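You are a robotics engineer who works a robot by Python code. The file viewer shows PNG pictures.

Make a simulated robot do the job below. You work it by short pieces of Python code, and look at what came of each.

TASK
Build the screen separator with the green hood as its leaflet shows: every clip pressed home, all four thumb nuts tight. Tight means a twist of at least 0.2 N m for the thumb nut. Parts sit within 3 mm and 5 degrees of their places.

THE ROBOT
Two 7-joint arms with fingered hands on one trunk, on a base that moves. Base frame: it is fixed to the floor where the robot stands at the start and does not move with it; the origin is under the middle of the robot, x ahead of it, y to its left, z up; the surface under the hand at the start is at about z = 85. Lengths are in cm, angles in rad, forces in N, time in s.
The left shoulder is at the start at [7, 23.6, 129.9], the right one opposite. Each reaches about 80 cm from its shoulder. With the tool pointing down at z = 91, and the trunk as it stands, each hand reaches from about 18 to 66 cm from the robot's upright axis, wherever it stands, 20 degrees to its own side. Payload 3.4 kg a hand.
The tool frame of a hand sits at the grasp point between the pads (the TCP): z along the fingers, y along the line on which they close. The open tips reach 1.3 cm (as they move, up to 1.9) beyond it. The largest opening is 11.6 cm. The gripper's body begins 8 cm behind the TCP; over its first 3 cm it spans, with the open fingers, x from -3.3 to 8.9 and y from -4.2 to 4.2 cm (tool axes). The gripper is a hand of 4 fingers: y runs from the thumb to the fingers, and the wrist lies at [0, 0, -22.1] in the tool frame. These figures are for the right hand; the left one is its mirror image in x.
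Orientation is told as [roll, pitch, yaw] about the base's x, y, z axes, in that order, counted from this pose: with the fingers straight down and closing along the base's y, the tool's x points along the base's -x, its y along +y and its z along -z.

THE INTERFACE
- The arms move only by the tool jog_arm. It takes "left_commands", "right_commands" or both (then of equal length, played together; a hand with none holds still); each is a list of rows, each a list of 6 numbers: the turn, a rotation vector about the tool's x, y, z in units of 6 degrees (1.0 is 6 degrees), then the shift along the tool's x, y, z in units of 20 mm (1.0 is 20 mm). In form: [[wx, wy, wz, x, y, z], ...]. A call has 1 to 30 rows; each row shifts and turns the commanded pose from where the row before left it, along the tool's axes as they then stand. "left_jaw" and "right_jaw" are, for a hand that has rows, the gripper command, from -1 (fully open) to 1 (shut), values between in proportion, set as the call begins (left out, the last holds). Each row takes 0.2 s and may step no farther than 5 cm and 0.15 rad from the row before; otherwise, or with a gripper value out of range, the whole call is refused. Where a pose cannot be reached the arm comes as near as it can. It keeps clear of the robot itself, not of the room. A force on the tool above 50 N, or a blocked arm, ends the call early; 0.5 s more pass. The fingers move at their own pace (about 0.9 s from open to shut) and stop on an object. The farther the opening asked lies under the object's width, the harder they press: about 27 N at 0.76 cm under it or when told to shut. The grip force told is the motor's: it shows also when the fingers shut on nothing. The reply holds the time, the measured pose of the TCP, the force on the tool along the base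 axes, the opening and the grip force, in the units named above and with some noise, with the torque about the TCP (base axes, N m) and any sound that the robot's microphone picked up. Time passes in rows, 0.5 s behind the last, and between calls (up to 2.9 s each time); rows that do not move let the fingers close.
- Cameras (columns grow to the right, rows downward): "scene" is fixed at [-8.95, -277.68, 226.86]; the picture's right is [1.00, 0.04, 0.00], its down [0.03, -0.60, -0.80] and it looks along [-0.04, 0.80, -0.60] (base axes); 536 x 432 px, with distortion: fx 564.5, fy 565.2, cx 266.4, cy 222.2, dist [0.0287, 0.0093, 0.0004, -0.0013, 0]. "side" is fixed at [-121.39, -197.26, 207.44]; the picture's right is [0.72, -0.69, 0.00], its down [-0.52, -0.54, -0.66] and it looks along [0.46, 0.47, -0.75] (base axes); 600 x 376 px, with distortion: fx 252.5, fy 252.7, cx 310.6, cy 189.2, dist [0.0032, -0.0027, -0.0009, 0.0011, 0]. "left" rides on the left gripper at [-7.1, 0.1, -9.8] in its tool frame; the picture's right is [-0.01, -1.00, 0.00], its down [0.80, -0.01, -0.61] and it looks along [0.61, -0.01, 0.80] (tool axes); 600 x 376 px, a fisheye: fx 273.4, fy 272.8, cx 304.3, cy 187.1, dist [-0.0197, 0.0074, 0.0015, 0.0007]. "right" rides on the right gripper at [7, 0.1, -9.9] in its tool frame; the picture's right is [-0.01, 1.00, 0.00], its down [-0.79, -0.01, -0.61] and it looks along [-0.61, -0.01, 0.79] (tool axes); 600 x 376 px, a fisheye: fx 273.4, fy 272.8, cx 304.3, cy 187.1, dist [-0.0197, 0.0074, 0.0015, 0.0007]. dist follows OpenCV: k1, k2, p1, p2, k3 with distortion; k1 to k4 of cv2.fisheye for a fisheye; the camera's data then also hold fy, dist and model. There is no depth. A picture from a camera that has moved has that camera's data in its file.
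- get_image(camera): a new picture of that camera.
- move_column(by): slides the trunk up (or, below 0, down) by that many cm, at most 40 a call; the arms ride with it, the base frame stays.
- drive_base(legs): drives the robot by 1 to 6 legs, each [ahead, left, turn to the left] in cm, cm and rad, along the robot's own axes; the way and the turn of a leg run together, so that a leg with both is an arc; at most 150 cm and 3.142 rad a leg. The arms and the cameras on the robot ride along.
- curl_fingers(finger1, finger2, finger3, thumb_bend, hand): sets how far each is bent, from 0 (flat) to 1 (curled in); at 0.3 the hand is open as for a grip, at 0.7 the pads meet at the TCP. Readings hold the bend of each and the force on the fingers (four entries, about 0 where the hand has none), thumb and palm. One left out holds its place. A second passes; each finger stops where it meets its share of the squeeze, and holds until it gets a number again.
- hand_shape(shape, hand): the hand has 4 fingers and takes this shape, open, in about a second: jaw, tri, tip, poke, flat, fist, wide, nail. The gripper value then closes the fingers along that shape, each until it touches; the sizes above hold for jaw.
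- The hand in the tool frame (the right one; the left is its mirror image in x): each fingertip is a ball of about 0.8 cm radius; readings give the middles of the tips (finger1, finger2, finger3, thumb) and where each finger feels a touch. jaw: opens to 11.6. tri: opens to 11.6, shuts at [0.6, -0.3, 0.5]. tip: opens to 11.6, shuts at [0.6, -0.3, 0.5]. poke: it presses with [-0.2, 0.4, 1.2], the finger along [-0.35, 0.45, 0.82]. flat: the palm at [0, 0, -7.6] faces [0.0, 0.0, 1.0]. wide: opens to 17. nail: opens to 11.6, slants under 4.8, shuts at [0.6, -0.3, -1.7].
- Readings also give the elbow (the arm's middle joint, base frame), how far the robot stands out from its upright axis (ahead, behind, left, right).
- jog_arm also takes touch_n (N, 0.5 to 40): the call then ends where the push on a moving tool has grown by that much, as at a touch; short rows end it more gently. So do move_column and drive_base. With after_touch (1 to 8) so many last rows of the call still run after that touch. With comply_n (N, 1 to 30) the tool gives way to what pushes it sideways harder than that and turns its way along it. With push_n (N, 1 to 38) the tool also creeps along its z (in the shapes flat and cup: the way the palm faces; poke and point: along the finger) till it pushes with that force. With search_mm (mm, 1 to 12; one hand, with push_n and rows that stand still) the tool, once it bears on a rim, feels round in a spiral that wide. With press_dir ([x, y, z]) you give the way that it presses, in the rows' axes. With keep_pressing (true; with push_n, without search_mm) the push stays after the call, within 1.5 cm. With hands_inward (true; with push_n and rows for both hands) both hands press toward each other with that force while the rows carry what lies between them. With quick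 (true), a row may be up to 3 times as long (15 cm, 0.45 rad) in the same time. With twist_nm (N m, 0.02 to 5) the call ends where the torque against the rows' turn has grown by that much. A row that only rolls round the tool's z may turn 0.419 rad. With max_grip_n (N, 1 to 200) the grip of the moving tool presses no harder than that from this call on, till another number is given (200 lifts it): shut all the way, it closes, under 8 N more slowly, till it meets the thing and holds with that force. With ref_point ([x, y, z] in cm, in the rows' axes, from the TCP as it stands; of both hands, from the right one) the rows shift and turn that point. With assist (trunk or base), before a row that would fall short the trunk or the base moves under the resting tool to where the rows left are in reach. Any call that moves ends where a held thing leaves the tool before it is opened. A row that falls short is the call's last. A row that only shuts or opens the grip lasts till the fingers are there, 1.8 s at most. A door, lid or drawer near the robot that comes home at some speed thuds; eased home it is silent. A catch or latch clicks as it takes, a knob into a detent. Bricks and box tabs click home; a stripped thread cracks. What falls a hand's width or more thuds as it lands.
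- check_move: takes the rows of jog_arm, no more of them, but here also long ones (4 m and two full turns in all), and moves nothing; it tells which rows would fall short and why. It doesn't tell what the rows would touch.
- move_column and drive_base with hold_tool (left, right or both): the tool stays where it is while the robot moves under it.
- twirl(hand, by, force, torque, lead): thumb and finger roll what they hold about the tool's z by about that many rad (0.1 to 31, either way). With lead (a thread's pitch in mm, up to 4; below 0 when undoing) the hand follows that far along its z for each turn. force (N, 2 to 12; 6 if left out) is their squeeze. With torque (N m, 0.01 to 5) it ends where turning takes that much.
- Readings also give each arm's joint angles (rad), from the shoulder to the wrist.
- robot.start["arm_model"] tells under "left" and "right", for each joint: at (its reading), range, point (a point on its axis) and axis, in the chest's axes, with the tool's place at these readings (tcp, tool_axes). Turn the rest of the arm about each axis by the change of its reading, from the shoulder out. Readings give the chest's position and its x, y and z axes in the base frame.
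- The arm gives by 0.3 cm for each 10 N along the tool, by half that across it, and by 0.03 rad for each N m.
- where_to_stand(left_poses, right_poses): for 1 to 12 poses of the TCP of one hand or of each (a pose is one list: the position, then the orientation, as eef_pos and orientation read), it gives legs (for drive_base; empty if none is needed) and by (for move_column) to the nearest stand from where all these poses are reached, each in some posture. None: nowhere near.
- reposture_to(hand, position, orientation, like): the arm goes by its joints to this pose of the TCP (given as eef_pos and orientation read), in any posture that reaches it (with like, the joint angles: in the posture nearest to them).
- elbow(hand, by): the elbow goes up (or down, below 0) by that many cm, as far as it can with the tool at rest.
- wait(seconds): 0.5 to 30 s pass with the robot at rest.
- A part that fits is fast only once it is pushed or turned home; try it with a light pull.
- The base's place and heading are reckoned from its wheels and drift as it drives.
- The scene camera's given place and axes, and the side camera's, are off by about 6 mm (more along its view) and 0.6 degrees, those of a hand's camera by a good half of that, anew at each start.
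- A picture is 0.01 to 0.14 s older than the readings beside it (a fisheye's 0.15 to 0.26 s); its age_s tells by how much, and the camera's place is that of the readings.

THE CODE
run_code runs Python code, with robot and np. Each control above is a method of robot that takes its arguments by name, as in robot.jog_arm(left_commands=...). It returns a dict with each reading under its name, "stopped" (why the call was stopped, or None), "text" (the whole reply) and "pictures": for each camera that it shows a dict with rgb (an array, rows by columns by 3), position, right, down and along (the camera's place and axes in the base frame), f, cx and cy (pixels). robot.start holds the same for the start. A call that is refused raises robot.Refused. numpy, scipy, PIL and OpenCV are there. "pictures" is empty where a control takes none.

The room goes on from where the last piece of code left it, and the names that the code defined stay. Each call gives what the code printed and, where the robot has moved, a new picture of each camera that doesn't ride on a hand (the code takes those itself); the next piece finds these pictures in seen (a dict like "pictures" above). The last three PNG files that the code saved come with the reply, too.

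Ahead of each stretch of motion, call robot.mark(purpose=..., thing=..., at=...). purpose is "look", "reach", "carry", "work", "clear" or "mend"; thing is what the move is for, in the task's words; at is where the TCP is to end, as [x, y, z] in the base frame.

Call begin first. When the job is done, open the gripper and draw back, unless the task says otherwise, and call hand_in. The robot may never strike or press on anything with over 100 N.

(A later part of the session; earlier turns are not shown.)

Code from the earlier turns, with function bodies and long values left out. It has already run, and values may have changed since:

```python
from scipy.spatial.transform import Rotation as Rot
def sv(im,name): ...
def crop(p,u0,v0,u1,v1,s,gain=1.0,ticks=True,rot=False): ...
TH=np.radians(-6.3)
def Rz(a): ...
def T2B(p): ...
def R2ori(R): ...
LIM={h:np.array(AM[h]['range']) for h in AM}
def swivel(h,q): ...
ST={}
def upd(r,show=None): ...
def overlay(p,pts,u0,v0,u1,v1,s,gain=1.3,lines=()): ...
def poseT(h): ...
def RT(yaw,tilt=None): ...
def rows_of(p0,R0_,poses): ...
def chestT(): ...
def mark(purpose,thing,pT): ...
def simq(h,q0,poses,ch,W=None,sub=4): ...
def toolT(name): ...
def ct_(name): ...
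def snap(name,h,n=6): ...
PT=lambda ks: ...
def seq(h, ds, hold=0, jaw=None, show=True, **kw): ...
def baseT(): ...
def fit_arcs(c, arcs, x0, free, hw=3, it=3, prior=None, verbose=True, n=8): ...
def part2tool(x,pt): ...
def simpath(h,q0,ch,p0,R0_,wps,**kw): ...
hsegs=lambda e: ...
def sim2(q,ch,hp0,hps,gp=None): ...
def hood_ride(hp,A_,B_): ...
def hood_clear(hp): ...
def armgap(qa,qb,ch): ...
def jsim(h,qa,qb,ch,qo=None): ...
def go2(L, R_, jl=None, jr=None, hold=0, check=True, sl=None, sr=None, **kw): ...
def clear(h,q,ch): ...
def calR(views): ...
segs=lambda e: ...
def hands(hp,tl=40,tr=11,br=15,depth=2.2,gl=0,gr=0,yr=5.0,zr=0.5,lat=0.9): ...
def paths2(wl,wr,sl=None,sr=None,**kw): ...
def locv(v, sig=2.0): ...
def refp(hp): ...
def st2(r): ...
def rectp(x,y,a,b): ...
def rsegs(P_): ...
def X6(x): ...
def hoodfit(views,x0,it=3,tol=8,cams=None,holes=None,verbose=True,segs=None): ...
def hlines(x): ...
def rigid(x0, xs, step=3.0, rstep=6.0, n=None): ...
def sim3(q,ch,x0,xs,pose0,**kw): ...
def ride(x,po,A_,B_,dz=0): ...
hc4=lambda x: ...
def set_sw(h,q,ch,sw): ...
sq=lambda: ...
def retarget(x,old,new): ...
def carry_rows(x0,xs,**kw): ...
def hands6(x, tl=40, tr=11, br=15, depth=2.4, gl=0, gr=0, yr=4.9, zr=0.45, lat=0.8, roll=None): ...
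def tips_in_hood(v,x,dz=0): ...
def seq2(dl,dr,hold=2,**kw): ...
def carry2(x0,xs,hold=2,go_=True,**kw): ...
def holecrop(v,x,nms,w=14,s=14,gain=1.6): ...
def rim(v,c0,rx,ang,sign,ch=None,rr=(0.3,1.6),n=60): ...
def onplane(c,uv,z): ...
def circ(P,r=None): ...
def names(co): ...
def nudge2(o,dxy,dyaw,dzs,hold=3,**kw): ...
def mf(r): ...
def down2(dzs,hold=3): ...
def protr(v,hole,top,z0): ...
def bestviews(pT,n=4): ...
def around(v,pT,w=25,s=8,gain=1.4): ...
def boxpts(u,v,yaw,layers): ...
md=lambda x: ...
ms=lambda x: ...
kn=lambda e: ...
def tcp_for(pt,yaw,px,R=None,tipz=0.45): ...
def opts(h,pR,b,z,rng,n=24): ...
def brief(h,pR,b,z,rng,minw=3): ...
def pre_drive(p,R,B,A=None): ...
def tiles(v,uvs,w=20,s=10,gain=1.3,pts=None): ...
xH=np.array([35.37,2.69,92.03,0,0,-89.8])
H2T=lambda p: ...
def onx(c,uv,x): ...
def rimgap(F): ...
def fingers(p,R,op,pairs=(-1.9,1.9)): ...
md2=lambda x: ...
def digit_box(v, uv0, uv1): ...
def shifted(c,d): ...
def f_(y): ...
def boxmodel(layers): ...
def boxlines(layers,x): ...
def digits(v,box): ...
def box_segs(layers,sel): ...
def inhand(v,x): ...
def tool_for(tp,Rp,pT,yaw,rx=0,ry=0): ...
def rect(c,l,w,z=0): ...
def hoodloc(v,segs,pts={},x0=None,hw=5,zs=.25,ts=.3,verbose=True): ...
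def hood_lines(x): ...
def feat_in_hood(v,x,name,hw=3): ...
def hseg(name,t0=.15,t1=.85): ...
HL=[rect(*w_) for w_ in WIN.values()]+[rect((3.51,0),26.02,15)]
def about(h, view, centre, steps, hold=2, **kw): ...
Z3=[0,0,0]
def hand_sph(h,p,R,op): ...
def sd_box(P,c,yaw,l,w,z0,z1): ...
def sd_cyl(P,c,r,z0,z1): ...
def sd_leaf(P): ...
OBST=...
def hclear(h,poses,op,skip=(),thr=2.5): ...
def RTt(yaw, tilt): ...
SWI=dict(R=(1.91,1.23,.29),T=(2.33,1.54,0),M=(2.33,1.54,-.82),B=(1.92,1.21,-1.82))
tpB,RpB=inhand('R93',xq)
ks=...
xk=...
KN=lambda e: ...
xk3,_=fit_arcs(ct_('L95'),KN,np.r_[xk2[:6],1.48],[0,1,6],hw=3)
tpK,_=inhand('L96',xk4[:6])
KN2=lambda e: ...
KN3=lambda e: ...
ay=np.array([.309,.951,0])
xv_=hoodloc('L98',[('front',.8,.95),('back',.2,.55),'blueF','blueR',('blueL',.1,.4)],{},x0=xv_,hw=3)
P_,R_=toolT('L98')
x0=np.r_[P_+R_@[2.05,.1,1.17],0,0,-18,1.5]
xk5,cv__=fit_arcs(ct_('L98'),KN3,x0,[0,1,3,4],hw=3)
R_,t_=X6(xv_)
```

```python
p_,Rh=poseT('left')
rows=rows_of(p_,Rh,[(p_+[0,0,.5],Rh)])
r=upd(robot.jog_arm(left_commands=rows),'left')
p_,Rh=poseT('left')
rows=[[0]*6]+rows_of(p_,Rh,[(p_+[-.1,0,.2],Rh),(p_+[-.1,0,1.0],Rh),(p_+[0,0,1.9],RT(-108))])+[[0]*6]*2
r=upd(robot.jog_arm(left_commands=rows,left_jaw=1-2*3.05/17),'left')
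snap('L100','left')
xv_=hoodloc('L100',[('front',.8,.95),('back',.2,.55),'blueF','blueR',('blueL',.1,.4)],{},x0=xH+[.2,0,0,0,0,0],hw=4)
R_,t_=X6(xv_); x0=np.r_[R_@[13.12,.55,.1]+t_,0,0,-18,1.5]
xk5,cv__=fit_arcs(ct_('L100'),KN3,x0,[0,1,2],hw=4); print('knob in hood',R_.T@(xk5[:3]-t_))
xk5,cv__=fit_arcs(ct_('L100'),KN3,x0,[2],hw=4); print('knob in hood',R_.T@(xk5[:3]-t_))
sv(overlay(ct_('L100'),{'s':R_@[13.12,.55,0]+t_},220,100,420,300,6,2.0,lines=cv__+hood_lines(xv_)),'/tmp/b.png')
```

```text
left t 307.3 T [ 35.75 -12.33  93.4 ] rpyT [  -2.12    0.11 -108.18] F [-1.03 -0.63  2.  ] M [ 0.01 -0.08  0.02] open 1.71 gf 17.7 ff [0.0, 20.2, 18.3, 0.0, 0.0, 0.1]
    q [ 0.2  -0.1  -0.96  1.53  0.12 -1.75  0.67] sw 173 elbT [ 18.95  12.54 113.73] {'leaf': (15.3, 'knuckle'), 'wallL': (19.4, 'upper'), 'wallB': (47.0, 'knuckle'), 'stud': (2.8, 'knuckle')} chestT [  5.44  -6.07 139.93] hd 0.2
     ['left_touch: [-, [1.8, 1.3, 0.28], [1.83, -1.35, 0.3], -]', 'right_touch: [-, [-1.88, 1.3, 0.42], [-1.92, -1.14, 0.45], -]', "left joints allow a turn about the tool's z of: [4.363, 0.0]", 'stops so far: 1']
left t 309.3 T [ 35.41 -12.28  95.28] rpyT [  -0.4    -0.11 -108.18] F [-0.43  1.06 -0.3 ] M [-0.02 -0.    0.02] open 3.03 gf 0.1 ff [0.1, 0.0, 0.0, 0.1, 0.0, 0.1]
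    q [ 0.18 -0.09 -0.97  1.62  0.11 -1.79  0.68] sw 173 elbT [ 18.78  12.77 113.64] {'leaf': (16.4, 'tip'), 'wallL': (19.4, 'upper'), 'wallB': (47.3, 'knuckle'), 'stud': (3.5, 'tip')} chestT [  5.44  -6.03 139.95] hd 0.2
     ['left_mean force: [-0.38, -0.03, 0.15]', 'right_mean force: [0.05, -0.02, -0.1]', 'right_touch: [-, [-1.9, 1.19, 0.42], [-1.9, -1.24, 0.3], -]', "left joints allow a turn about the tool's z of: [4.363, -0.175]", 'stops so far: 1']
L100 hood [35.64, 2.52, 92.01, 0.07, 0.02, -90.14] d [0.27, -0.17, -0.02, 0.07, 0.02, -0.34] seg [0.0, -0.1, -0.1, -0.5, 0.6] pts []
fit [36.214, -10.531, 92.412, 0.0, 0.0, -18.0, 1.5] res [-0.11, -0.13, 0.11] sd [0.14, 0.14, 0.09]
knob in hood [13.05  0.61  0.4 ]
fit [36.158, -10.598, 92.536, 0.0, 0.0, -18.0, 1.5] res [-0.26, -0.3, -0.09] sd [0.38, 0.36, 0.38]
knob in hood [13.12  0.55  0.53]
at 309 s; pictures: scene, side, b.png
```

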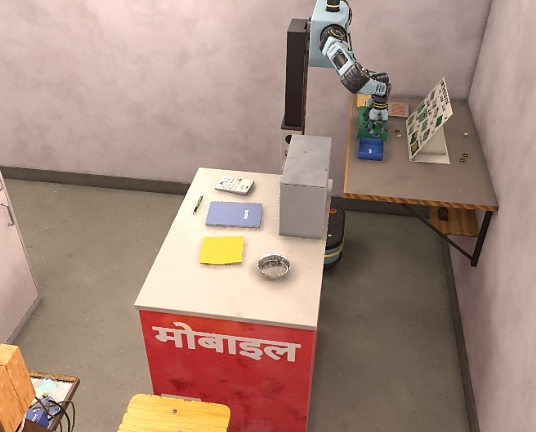

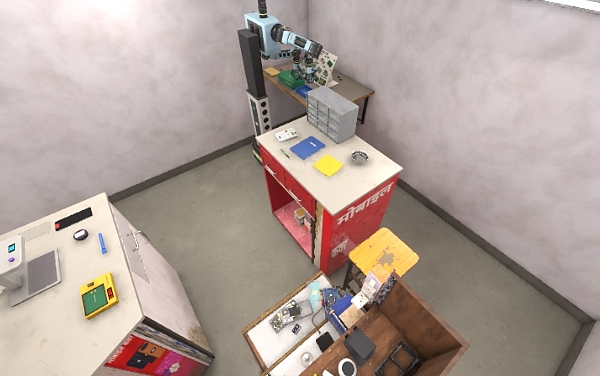

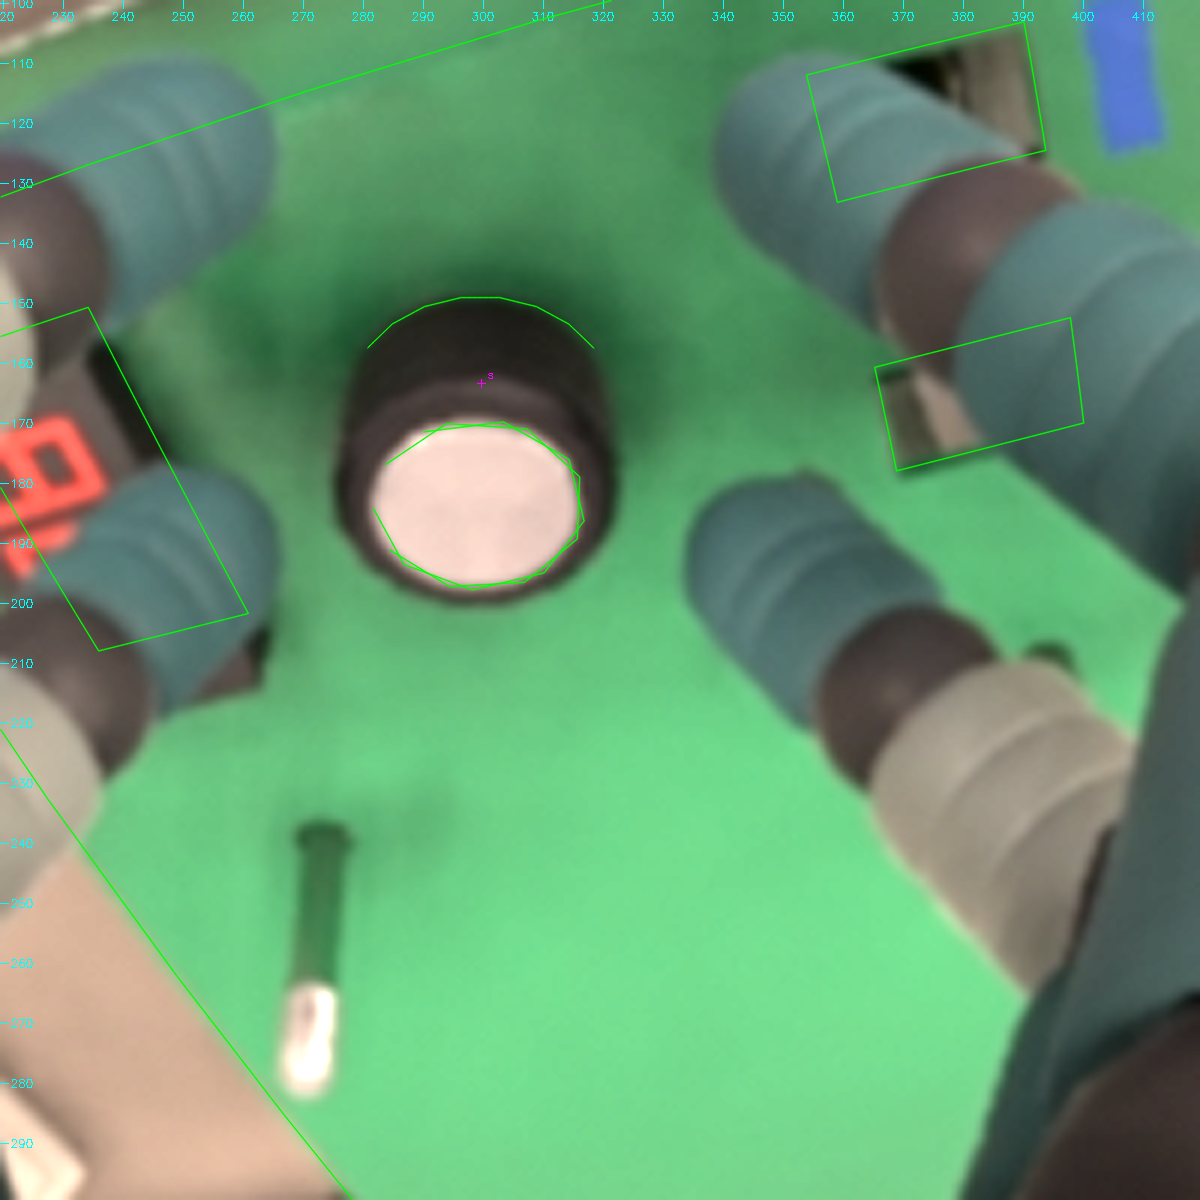

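```python
P_,R_=toolT('L100'); tgt=np.array([36.2,-10.54,0])-R_@[1.9,0,0]; d=tgt-P_; print(d)
r=seq('left',[[d[0],d[1],.3],[0,0,0]],hold=1,jaw=1.0,max_grip_n=14,show=False)
print(ST['left_fingertips'],poseT('left')[0])
r=seq('left',[[0,0,-.3],[0,0,-.25],[0,0,-.2],[0,0,-.2],[0,0,-.2],[0,0,-.2],[0,0,-.2]],hold=3,touch_n=22)
```

```text
[  0.14  -0.08 -95.27]
[[-1.89, 0.97, 0.46], [1.9, 1.07, 0.41], [1.93, -1.1, 0.49], [-1.94, -0.87, 0.57]] [ 35.74 -12.34  95.63]
left t 312.6 T [ 35.8 -12.5  95. ] rpyT [  -0.06    0.46 -108.12] F [ 0.33 -0.26  1.7 ] M [ 0.04 -0.01 -0.02] open 0.0 gf 13.8 ff [0.0, 0.1, 0.0, 0.1, 0.0, 0.0]
    q [ 0.2  -0.09 -0.99  1.59  0.12 -1.78  0.69] sw 172 elbT [ 19.46  12.84 113.72] {'leaf': (16.0, 'tip'), 'wallL': (19.4, 'upper'), 'wallB': (47.0, 'knuckle'), 'stud': (3.7, 'tip')} chestT [  5.48  -6.05 139.93] hd 0.2
    STOPPED: stopped in row 8 (left hand): the force on the tool changed by as much as was asked; the commanded pose now lies on the row's line, as far along as the tool got
     ['right_touch: [-, [-1.92, 1.23, 0.33], [-1.87, -1.19, 0.36], -]', "left joints allow a turn about the tool's z of: [4.363, -0.175]", 'heard: snap', 'stops so far: 1', "stopped in row 8 (left hand): the force on the tool changed by as much as was asked; the commanded pose now lies on the row's line, as far along as the tool got"]
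at 313 s; pictures: scene, side
```

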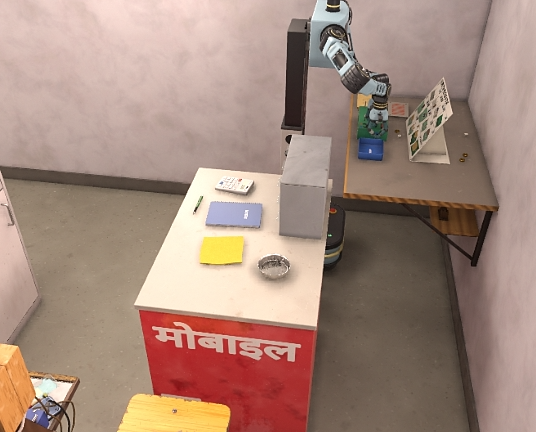

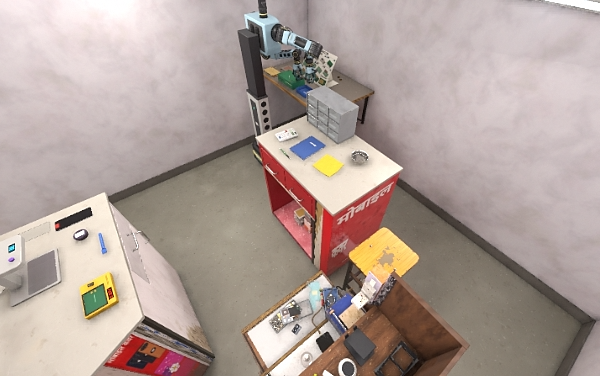

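```python
OBST['knob']=('c',H2T([13.12,.55,0]),1.27,92,93.65); OBST.pop('shaft')
bT=baseT(); print(bT)
for t_ in (15,20,25,30):
    R_=RTt(27.7,-t_); pR,_=tcp_for((68.17,19.41,86.6),0,1.9,R=R_)
    print(t_,pR.round(1),(pR+R_@[-1.9,0,.45])[2].round(1),hclear('left',[(pR,R_),(pR+[0,0,3],R_)],3.1,skip=['red']))
    for z_ in (140,134,128):
        o_=opts('left',(pR,R_),bT,z_,(130,200)); 
        print('    z',z_,[(x[0],x[1].round(2).tolist(),x[3]) for x in o_ if x[0] in(165,)])
    R2_=RTt(-89.8,-t_); pP,_=tcp_for(H2T([11.5,-4.21,.8]),0,1.9,R=R2_); OBST['blue']=('b',H2T([14.695,-4.21,0]),0.2,2.33,1.54,92,93.15)
    print('    place',hclear('left',[(pP+[0,0,dz],R2_) for dz in (0,1,2,3)],3.0),[(x[0],x[1].round(2).tolist()) for x in opts('left',(pP,R2_),bT,140,(130,200)) if x[0]==150]); OBST.pop('blue')
```

```text
(np.float64(5.3318010668603755), np.float64(-5.715202147339384), np.float64(0.16523253422723647))
15 [69.7 20.2 87.5] 87.6 {'leaf': 2.15, 'table': 0.72, 'nut3': 1.59}
    z 140 []
    z 134 []
    z 128 [(165, [0.86, 0.09, -0.25, 0.72, 0.1, -1.33, 2.17], 2.2)]
    place {'hood': 0.02, 'knob': 0.58, 'blue': 0.52} [(150, [0.31, 0.32, -1.23, 1.88, 0.47, -1.42, 1.26]), (150, [0.31, 0.32, -1.23, 1.88, -2.67, 1.42, -1.88])]
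20 [69.6 20.2 87.7] 87.9 {'leaf': 1.47, 'table': 0.72, 'nut3': 1.89}
    z 140 []
    z 134 [(165, [0.82, 0.06, -0.27, 0.56, 0.03, -1.07, 2.22], 1.7)]
    z 128 [(165, [0.75, 0.1, -0.25, 0.88, 0.04, -1.32, 2.21], 1.7)]
    place {'hood': 0.02, 'knob': 0.65, 'blue': 0.7} [(150, [0.26, 0.38, -1.19, 1.91, 0.5, -1.32, 1.22]), (150, [0.26, 0.38, -1.19, 1.91, -2.64, 1.32, -1.92])]
25 [69.5 20.1 87.8] 88.2 {'leaf': 1.0, 'table': 0.72, 'nut3': 2.2}
    z 140 []
    z 134 [(165, [0.71, 0.07, -0.28, 0.74, -0.05, -1.08, 2.28], 1.1)]
    z 128 [(165, [0.67, 0.1, -0.26, 1.01, -0.02, -1.3, 2.24], 1.1)]
    place {'hood': 0.02, 'knob': 0.71, 'blue': 0.92} [(150, [0.22, 0.43, -1.15, 1.94, 0.54, -1.23, 1.16]), (150, [0.22, 0.43, -1.15, 1.94, -2.6, 1.23, -1.98])]
30 [69.4 20.1 87.9] 88.5 {'leaf': 0.75, 'table': 0.72}
    z 140 []
    z 134 [(165, [0.62, 0.08, -0.29, 0.86, -0.13, -1.05, 2.34], 0.6)]
    z 128 [(165, [0.6, 0.11, -0.27, 1.1, -0.09, -1.26, 2.28], 0.6)]
    place {'hood': 0.02, 'knob': 0.76, 'blue': 1.15} [(150, [0.16, 0.47, -1.1, 1.96, 0.59, -1.13, 1.09]), (150, [0.16, 0.47, -1.1, 1.96, -2.55, 1.13, -2.06])]
at 313 s; pictures: none, as the robot has not moved
```

```python
RR=RTt(27.7,-15); pR,_=tcp_for((68.17,19.41,86.6),0,1.9,R=RR)
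pl,Rl=poseT('left'); pr,Rr_=poseT('right')
wl=[(pl+[0,0,3.3],Rl),(np.array([44,1,100.5]),RTt(-85,-5)),(np.array([56,21,102]),RTt(-25,-12)),(np.array([68.5,24,103.5]),RR)]
bH=H2T([14.695,-4.21,0]); pBl,RBl=tool_for(tpB,RpB,bH+[0,0,1.82+1.2],0.2); print(pBl,np.degrees(R2ori(RBl)))
wr=[(pBl+[0,-1.5,2.0],RBl),(pBl,RBl)]
L_,R_=paths2(wl,wr,step=3.4); print(len(L_))
def simps(h,ps,q0=None,ch=None,start=None):
    ch=ch or chestT(); ps=[start or poseT(h)]+list(ps); return simq(h,ST[h+'_joint angles'] if q0 is None else q0,[(T2B(p),Rz(TH)@R) for p,R in ps],ch)
def report(h,qs,ch=None):
    ch=ch or chestT(); Q_=np.array(qs); cl=[clear(h,q_,ch) for q_ in qs]; mg=np.minimum(Q_-LIM[h][:,0],LIM[h][:,1]-Q_).min(0)
    print(h,qs[-1].round(2).tolist(),'sw %.0f'%swivel(h,qs[-1]),{k:min(c[k] for c in cl) for k in ('wallL','leaf')},'margin %.2f j%d'%(mg.min(),mg.argmin()+1),'minq2 %.2f minq4 %.2f'%(Q_[:,1].min(),Q_[:,3].min()))
ql=simps('left',L_); qr=simps('right',R_); report('left',ql); report('right',qr)
print(hclear('left',L_[1:],3.1),hclear('right',R_,1.6),min(armgap(a_,b_,chestT()) for a_,b_ in zip(ql,qr)))
c0=chestT(); ch1=(c0[0],c0[1],c0[2]-12,c0[3]); p1=L_[-1][0]-[0,0,12]
print(hclear('left',[(L_[-1][0]-[0,0,d_],RR) for d_ in range(13)],3.1))
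q2=simpath('left',ql[-1],ch1,p1,RR,[(pR+[0,0,2.6],RR),(pR,RR)])
```

```text
[ 31.21 -13.8   95.11] [-0.01  4.19 90.13]
22
left [0.76, 0.02, 0.1, 1.0, -0.15, -1.52, 1.95] sw -177 {'wallL': (12.2, 'knuckle'), 'leaf': (4.1, 'knuckle')} margin 0.10 j6 minq2 -0.09 minq4 1.00
right [1.02, 0.54, -1.88, 2.09, -2.29, 1.41, 1.71] sw 103 {'wallL': (51.1, 'wrist'), 'leaf': (17.5, 'tip')} margin 0.26 j4 minq2 0.54 minq4 2.09
{} {'hood': 1.71, 'knob': 1.58} (3.1, 'cam', 'hand')
{}
  q [ 0.81 -0.03  0.07  0.78 -0.19 -1.35  2.04] sw -176 {'leaf': (2.2, 'hand'), 'wallL': (13.7, 'knuckle'), 'wallB': (12.9, 'cam'), 'stud': (10.1, 'elbow')} maxq4 0.96 err 0.3
at 313 s; pictures: none, as the robot has not moved
```

```python
mark('carry','blue switch',pBl-[0,0,2])
r=go2(L_,R_,jl=1-2*3.1/17,hold=2)
snap('R101','right'); snap('L101','left')
sv(overlay(ct_('R101'),PT(ks),130,60,500,330,4,1.3,lines=HL),'/tmp/a.png')
sv(overlay(ct_('L101'),PT(ks),0,0,600,376,2,1.3,lines=boxlines(SWI,[68.17,19.41,86.91,0,0,-62.3])[:1]),'/tmp/b.png')
```

```text
left t 318.4 T [ 68.4   23.88 103.29] rpyT [ -0.11 -14.61  27.61] F [0.05 0.41 0.6 ] M [ 0.01 -0.06 -0.04] open 3.16 gf 0.0 ff [0.0, 0.1, 0.1, 0.0, 0.0, 0.1]
    q [ 0.76  0.01  0.12  1.01 -0.17 -1.52  1.94] sw -175 elbT [ 32.89  18.55 122.  ] {'leaf': (4.6, 'knuckle'), 'wallL': (12.2, 'knuckle'), 'wallB': (14.1, 'cam'), 'stud': (21.0, 'elbow')} chestT [  5.55  -5.88 139.94] hd 0.2
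right t 318.4 T [ 31.23 -13.68  95.09] rpyT [-0.06  4.07 90.12] F [ 0.06 -0.5   0.3 ] M [-0.01 -0.03  0.02] open 1.58 gf 20.2 ff [0.1, 18.5, 18.5, 0.1, 0.1, 0.0]
    q [ 1.    0.55 -1.87  2.09 -2.3   1.42  1.7 ] sw 104 elbT [ 32.75 -41.22 126.13] {'leaf': (20.1, 'tip'), 'wallL': (50.9, 'wrist'), 'wallB': (50.7, 'elbow'), 'stud': (6.4, 'knuckle')} chestT [  5.55  -5.88 139.94] hd 0.2
     ['left_mean force: [0.36, 0.11, -0.27]', 'right_mean force: [0.0, 0.15, 0.09]', 'right_touch: [-, [-1.9, 1.23, 0.37], [-1.93, -1.24, 0.43], -]', "left joints allow a turn about the tool's z of: [5.411, -1.222]", "right joints allow a turn about the tool's z of: [1.92, -5.061]", 'stops so far: 1']
at 318 s; pictures: scene, side, a.png, b.png
```

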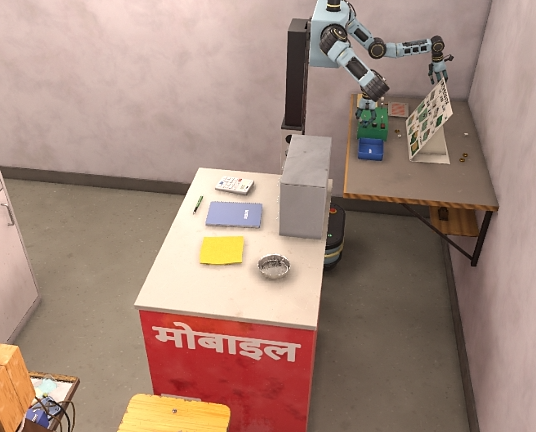

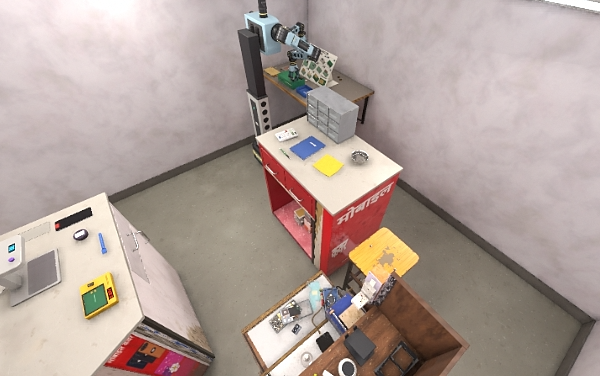

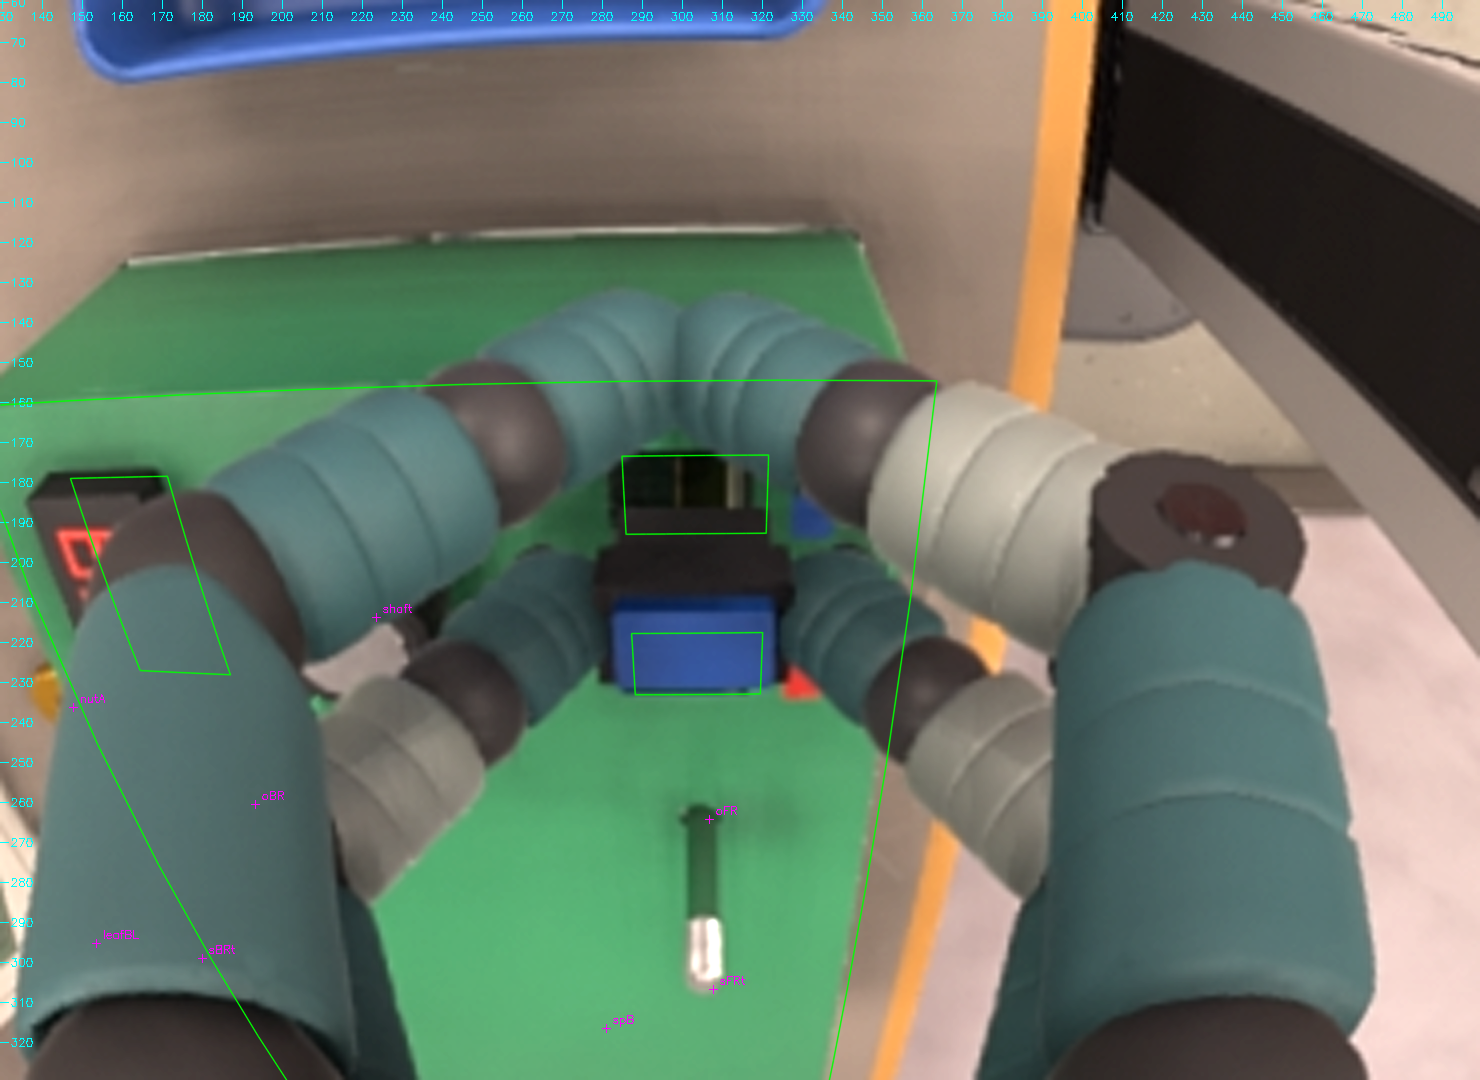

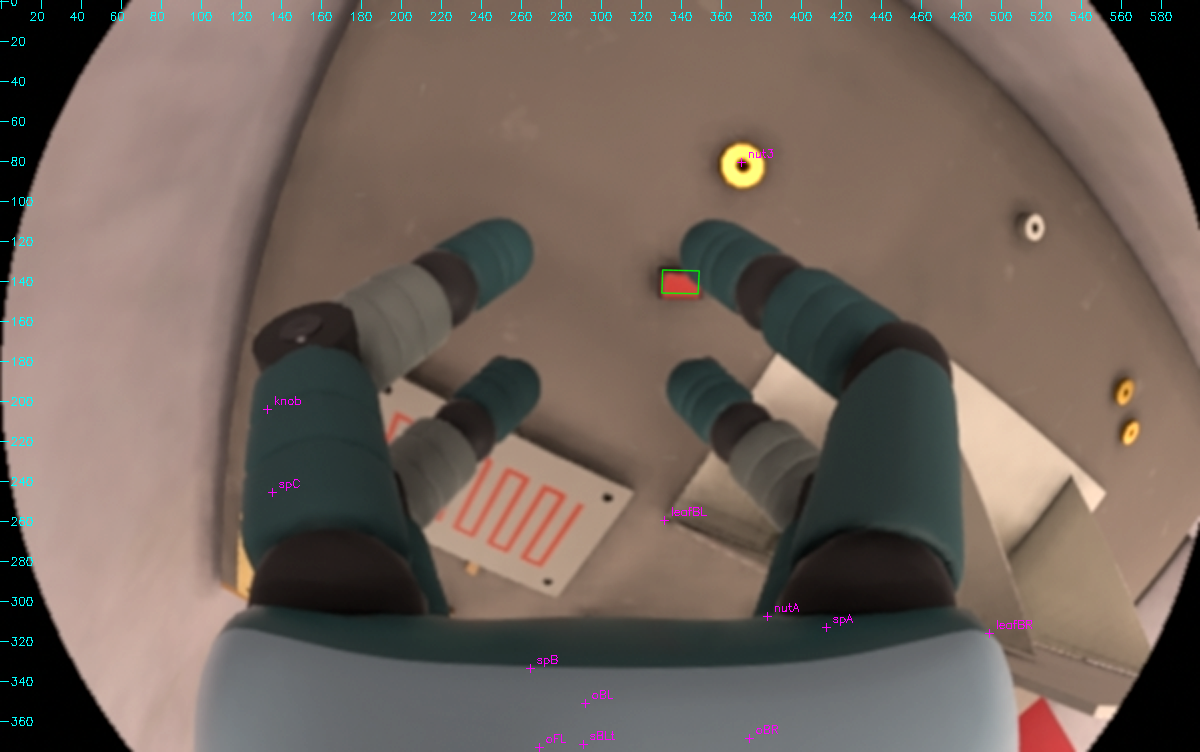

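```python
xv_=hoodloc('R101',[('front',.3,.68),('right',.68,.92),('blueR',.15,.85),('blueB',.5,.9)],dict(oFR=(304.7,263.3),sFRt=(305.3,305.3)),hw=3,x0=xH+[.12,0,0,0,0,0])
P_,R_=toolT('R101'); x0=np.r_[P_+R_@tpB,np.degrees(Rot.from_matrix(R_@RpB).as_euler('xyz'))]
selS=[('Rd','Rc',.15,.85),('Ra','Rb',.15,.85),('Ra','Rd',.15,.85),('Rb','Rc',.15,.85),('Bd','Bc',.15,.85)]
print('expected',x0.round(2))
R_,t_=X6(xv_); print('hole',R_@[14.695,-4.21,0]+t_,'bottom',part2tool(x0,[0,0,-1.82]))
sv(np.hstack([crop(ct_('R101'),270,160,340,240,11,2.5),overlay(ct_('R101'),{},270,160,340,240,11,2.5,lines=hood_lines(xv_)+boxlines(SWI,x0))]),'/tmp/a.png')
```

```text
R101 hood [35.49, 2.72, 91.91, -0.05, 0.03, -89.55] d [0.12, 0.03, -0.12, -0.05, 0.03, 0.25] seg [0.0, 0.1, -0.2, -0.0] pts [-0.1, -0.1, 0.0, 0.1]
expected [ 31.23 -11.93  95.04   0.04  -0.1    0.15]
hole [ 31.4  -12.01  91.91] bottom [ 31.23 -11.93  93.22]
at 318 s; pictures: a.png
```

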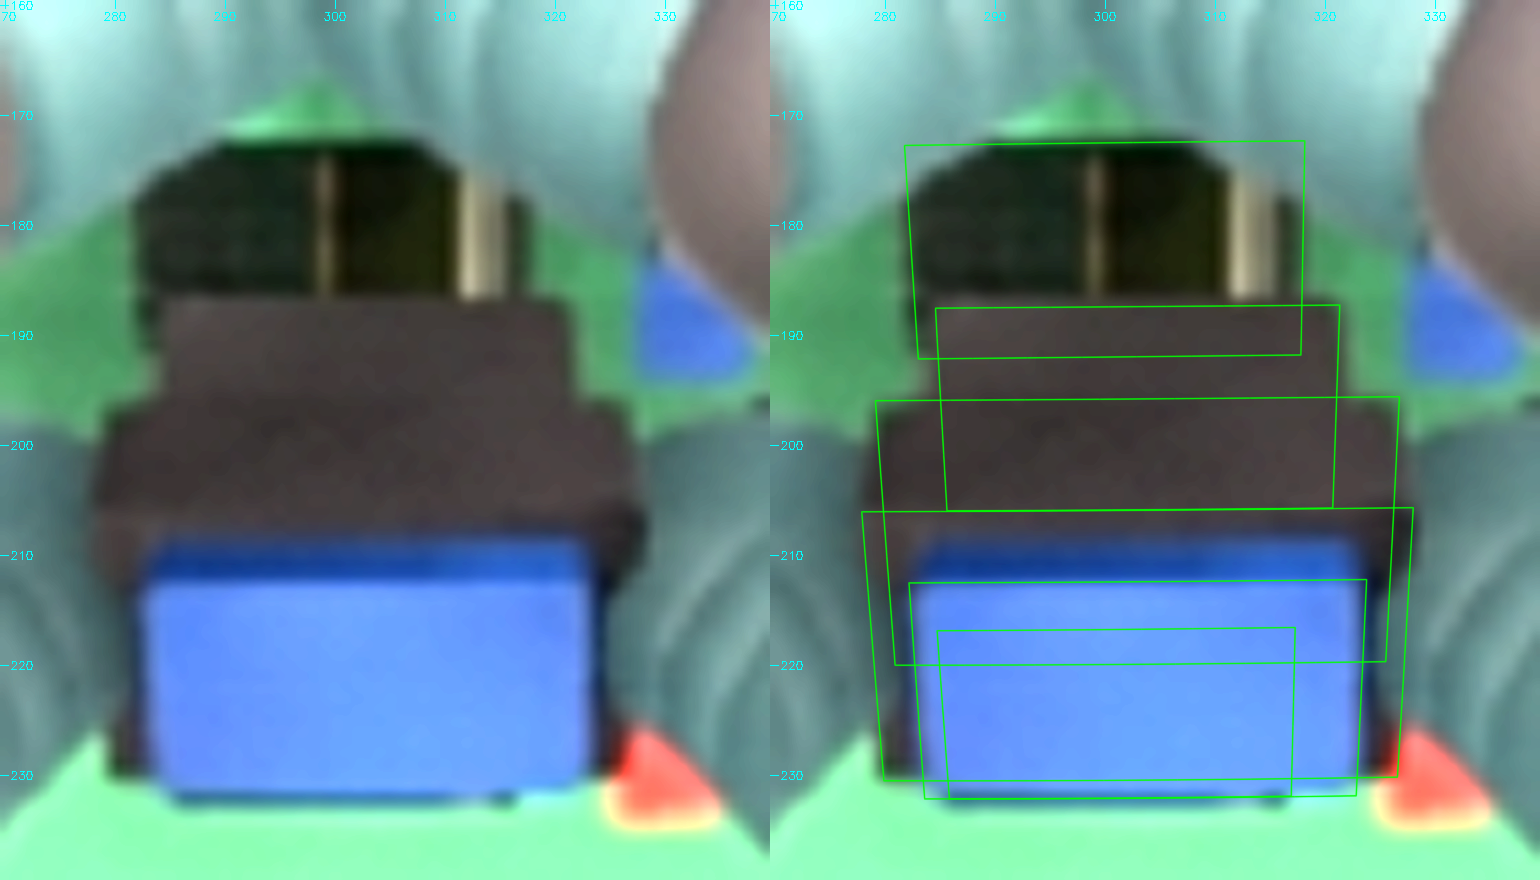

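```python
r=about('right','R101',(31.23,-11.93,93.2),[([.1,-.02,-.45],[0,0,.3]),([.07,-.02,-.4],Z3),([0,0,-.12],Z3)],hold=2)
snap('R102','right')
xv_=hoodloc('R102',[('front',.3,.68),('right',.72,.92),('blueR',.15,.85)],{},hw=3,x0=xv_)
P_,R_=toolT('R102'); x0=np.r_[P_+R_@tpB,np.degrees(Rot.from_matrix(R_@RpB).as_euler('xyz'))]
R_,t_=X6(xv_); print('hole',R_@[14.695,-4.21,0]+t_,'bottom',part2tool(x0,[0,0,-1.82]))
sv(np.hstack([crop(ct_('R102'),270,160,340,240,11,2.5),overlay(ct_('R102'),{},270,160,340,240,11,2.5,lines=hood_lines(xv_)+boxlines(SWI,x0)[3:])]),'/tmp/a.png')
```

```text
right t 319.4 T [ 31.4  -13.73  94.18] rpyT [-0.06  4.07 90.12] F [-0.1  -0.01  0.  ] M [0.01 0.03 0.02] open 1.58 gf 20.3 ff [0.0, 18.5, 18.5, 0.0, 0.1, 0.0]
    q [ 1.    0.54 -1.9   2.06 -2.31  1.39  1.7 ] sw 103 elbT [ 32.54 -40.98 125.83] {'leaf': (19.5, 'tip'), 'wallL': (51.0, 'wrist'), 'wallB': (50.7, 'elbow'), 'stud': (6.1, 'knuckle')} chestT [  5.55  -5.89 139.94] hd 0.2
     ['left_mean force: [0.33, 0.41, 0.31]', 'right_mean force: [0.34, 0.62, -0.36]', 'right_touch: [-, [-1.92, 1.22, 0.36], [-1.88, -1.25, 0.46], -]', "right joints allow a turn about the tool's z of: [1.92, -5.061]", 'stops so far: 1']
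R102 hood [35.36, 2.68, 91.98, 0.04, 0.0, -89.49] d [-0.01, -0.01, -0.05, 0.04, 0.0, 0.31] seg [-0.0, -0.1, 0.1] pts []
hole [ 31.28 -12.05  91.98] bottom [ 31.3  -11.99  92.26]
at 319 s; pictures: scene, side, a.png
```

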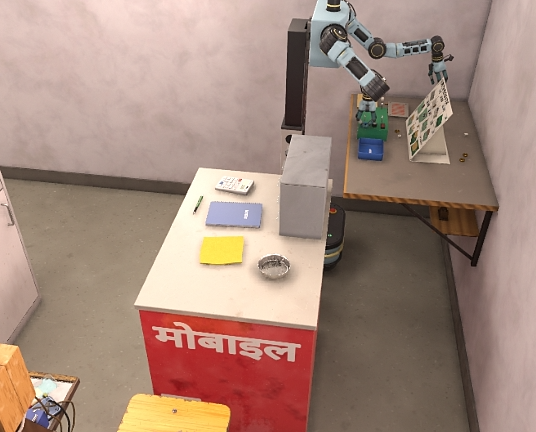

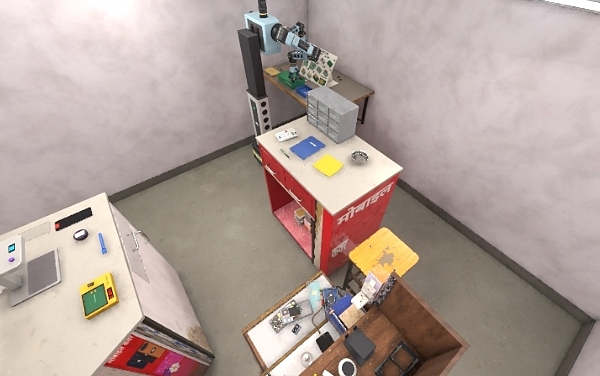

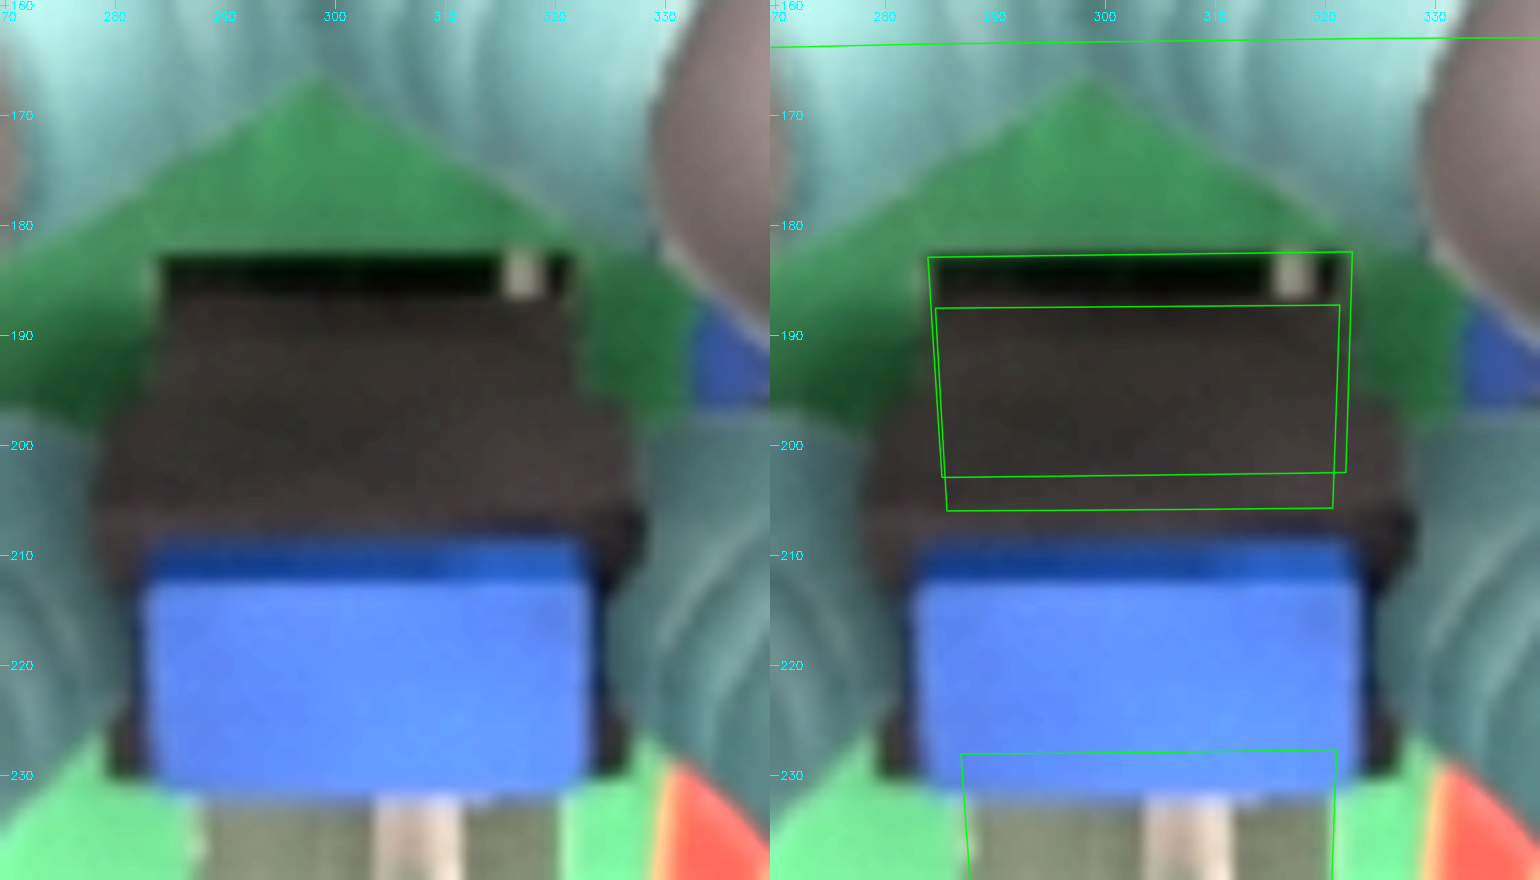

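```python
r=seq('right',[[0,-.02,-.15],[0,0,-.15],[0,0,-.15],[0,0,-.15],[0,0,-.15],[0,0,-.15],[0,0,-.15]],hold=2,touch_n=5)
snap('R103','right')
sv(crop(ct_('R103'),260,160,350,260,9,2.5),'/tmp/a.png')
```

```text
right t 320.7 T [ 31.38 -13.78  94.19] rpyT [-0.06  3.95 90.12] F [0.07 0.21 2.3 ] M [ 0.04 -0.01 -0.02] open 1.58 gf 19.8 ff [0.1, 18.9, 19.1, 0.0, 0.1, 0.1]
    q [ 1.    0.54 -1.89  2.06 -2.31  1.38  1.7 ] sw 103 elbT [ 32.54 -40.98 125.83] {'leaf': (19.5, 'tip'), 'wallL': (51.0, 'wrist'), 'wallB': (50.7, 'elbow'), 'stud': (6.0, 'knuckle')} chestT [  5.54  -5.88 139.94] hd 0.2
    STOPPED: stopped in row 4 (right hand): the force on the tool changed by as much as was asked; the commanded pose now lies on the row's line, as far along as the tool got
     ['right_touch: [-, [-1.94, 1.21, 0.29], [-1.92, -1.18, 0.48], -]', "right joints allow a turn about the tool's z of: [1.92, -5.061]", 'stops so far: 1', "stopped in row 4 (right hand): the force on the tool changed by as much as was asked; the commanded pose now lies on the row's line, as far along as the tool got"]
at 321 s; pictures: scene, side, a.png
```

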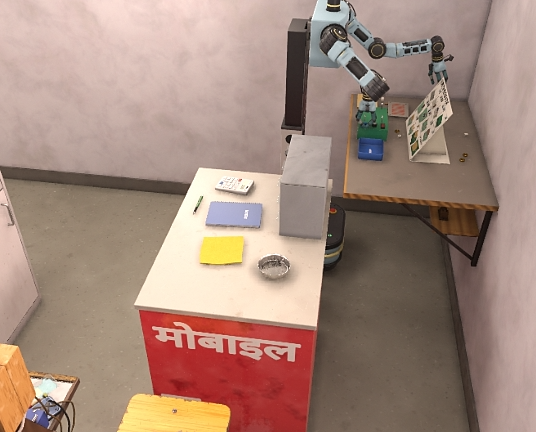

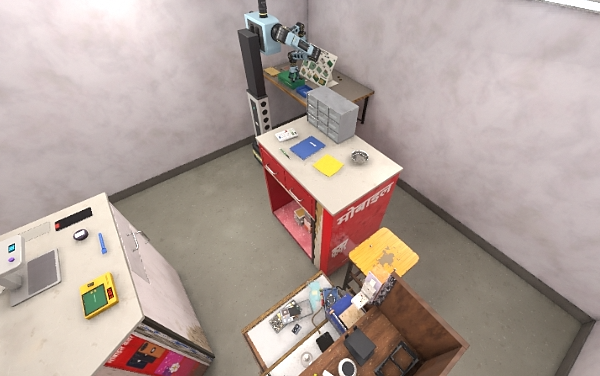

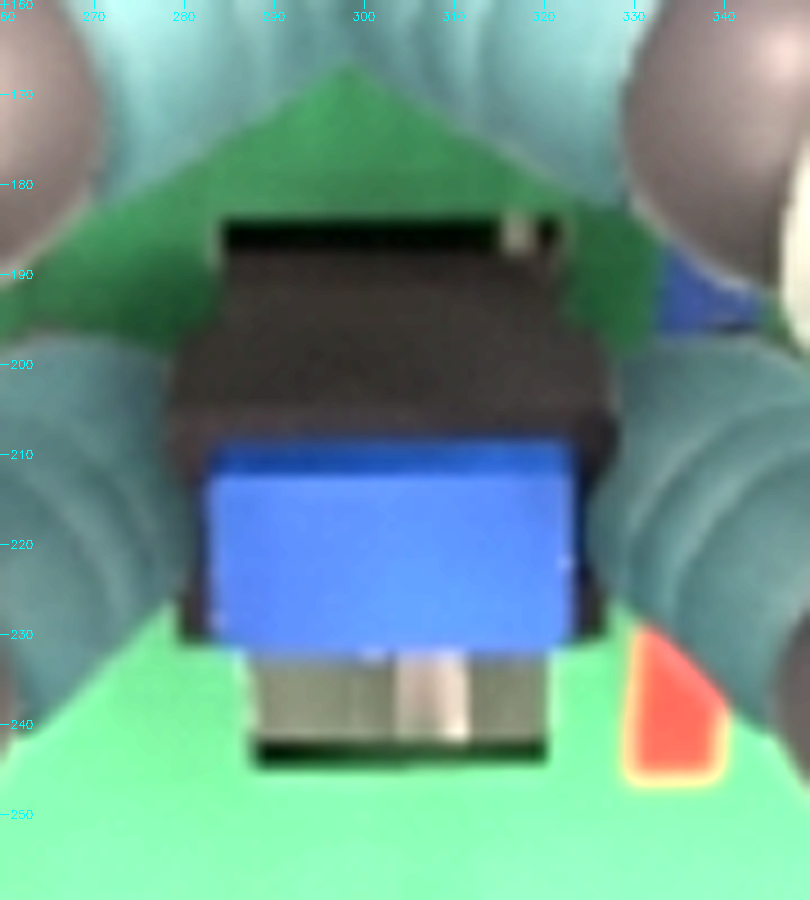

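```python
r=seq('right',[[0,-.05,.12],[0,-.14,0],[0,0,-.12],[0,0,-.15],[0,0,-.15],[0,0,-.15],[0,0,-.15],[0,0,-.1]],hold=2,touch_n=5)
snap('R104','right')
sv(crop(ct_('R104'),260,160,350,260,9,2.5),'/tmp/a.png')
```

```text
right t 322.9 T [ 31.42 -13.91  93.6 ] rpyT [-0.06  4.07 90.12] F [ 0.41 -0.05  2.6 ] M [ 0.02  0.02 -0.01] open 1.58 gf 21.0 ff [0.0, 19.1, 19.0, 0.1, 0.0, 0.0]
    q [ 0.99  0.54 -1.9   2.05 -2.32  1.38  1.69] sw 103 elbT [ 32.59 -41.18 125.73] {'leaf': (19.4, 'tip'), 'wallL': (51.2, 'wrist'), 'wallB': (50.9, 'elbow'), 'stud': (6.1, 'knuckle')} chestT [  5.54  -5.88 139.94] hd 0.2
    STOPPED: stopped in row 8 (right hand): the force on the tool changed by as much as was asked; the commanded pose now lies on the row's line, as far along as the tool got
     ['right_touch: [-, [-1.96, 1.16, 0.41], [-1.9, -1.21, 0.39], -]', "right joints allow a turn about the tool's z of: [1.92, -5.061]", 'stops so far: 1', "stopped in row 8 (right hand): the force on the tool changed by as much as was asked; the commanded pose now lies on the row's line, as far along as the tool got"]
at 323 s; pictures: scene, side, a.png
```

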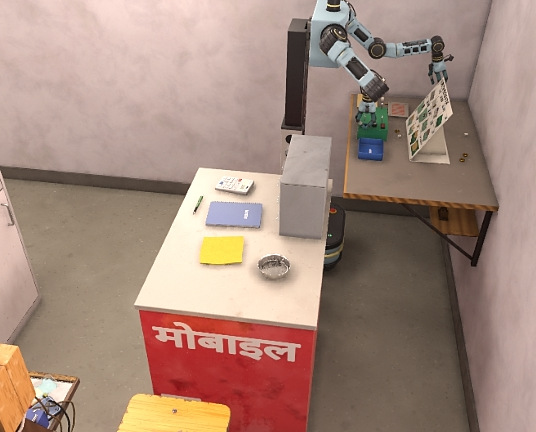

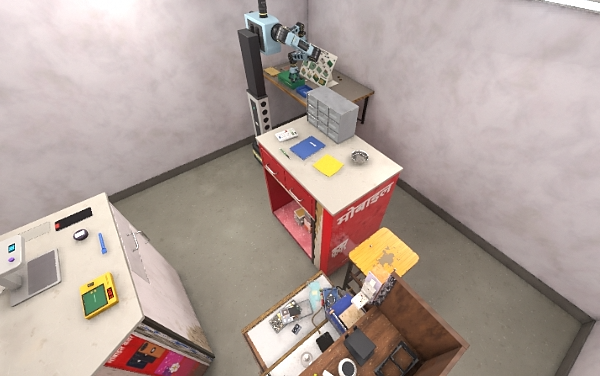

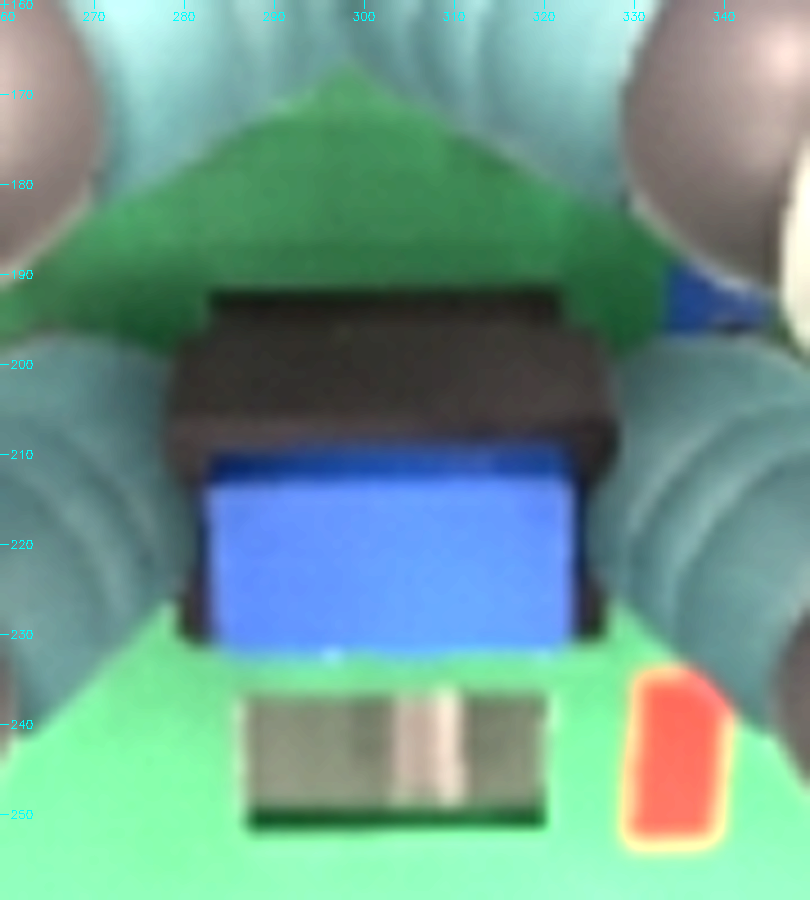

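```python
mark('work','blue switch',[31.3,-13.9,93.2])
r=seq('right',[[0,0,-.15],[0,0,-.15],[0,0,-.15],[0,0,-.15],[0,0,-.15],[0,0,-.1]],hold=3,touch_n=16)
snap('R105','right')
sv(crop(ct_('R105'),260,160,350,260,9,2.5),'/tmp/a.png')
```

```text
right t 324.6 T [ 31.42 -13.91  93.58] rpyT [-0.17  3.84 90.23] F [ 0.01 -0.91  1.  ] M [ 0.01  0.04 -0.01] open 1.58 gf 21.6 ff [0.0, 20.9, 20.2, 0.0, 0.1, 0.1]
    q [ 0.99  0.55 -1.9   2.05 -2.32  1.37  1.69] sw 103 elbT [ 32.45 -41.37 125.62] {'leaf': (19.3, 'tip'), 'wallL': (51.3, 'wrist'), 'wallB': (50.9, 'elbow'), 'stud': (6.1, 'knuckle')} chestT [  5.54  -5.88 139.93] hd 0.2
    STOPPED: stopped in row 6 (right hand): the force on the tool changed by as much as was asked; the commanded pose now lies on the row's line, as far along as the tool got
     ['right_touch: [-, [-1.88, 1.25, 0.46], [-1.94, -1.2, 0.43], -]', "right joints allow a turn about the tool's z of: [1.92, -5.061]", 'stops so far: 1', "stopped in row 6 (right hand): the force on the tool changed by as much as was asked; the commanded pose now lies on the row's line, as far along as the tool got"]
at 325 s; pictures: scene, side, a.png
```

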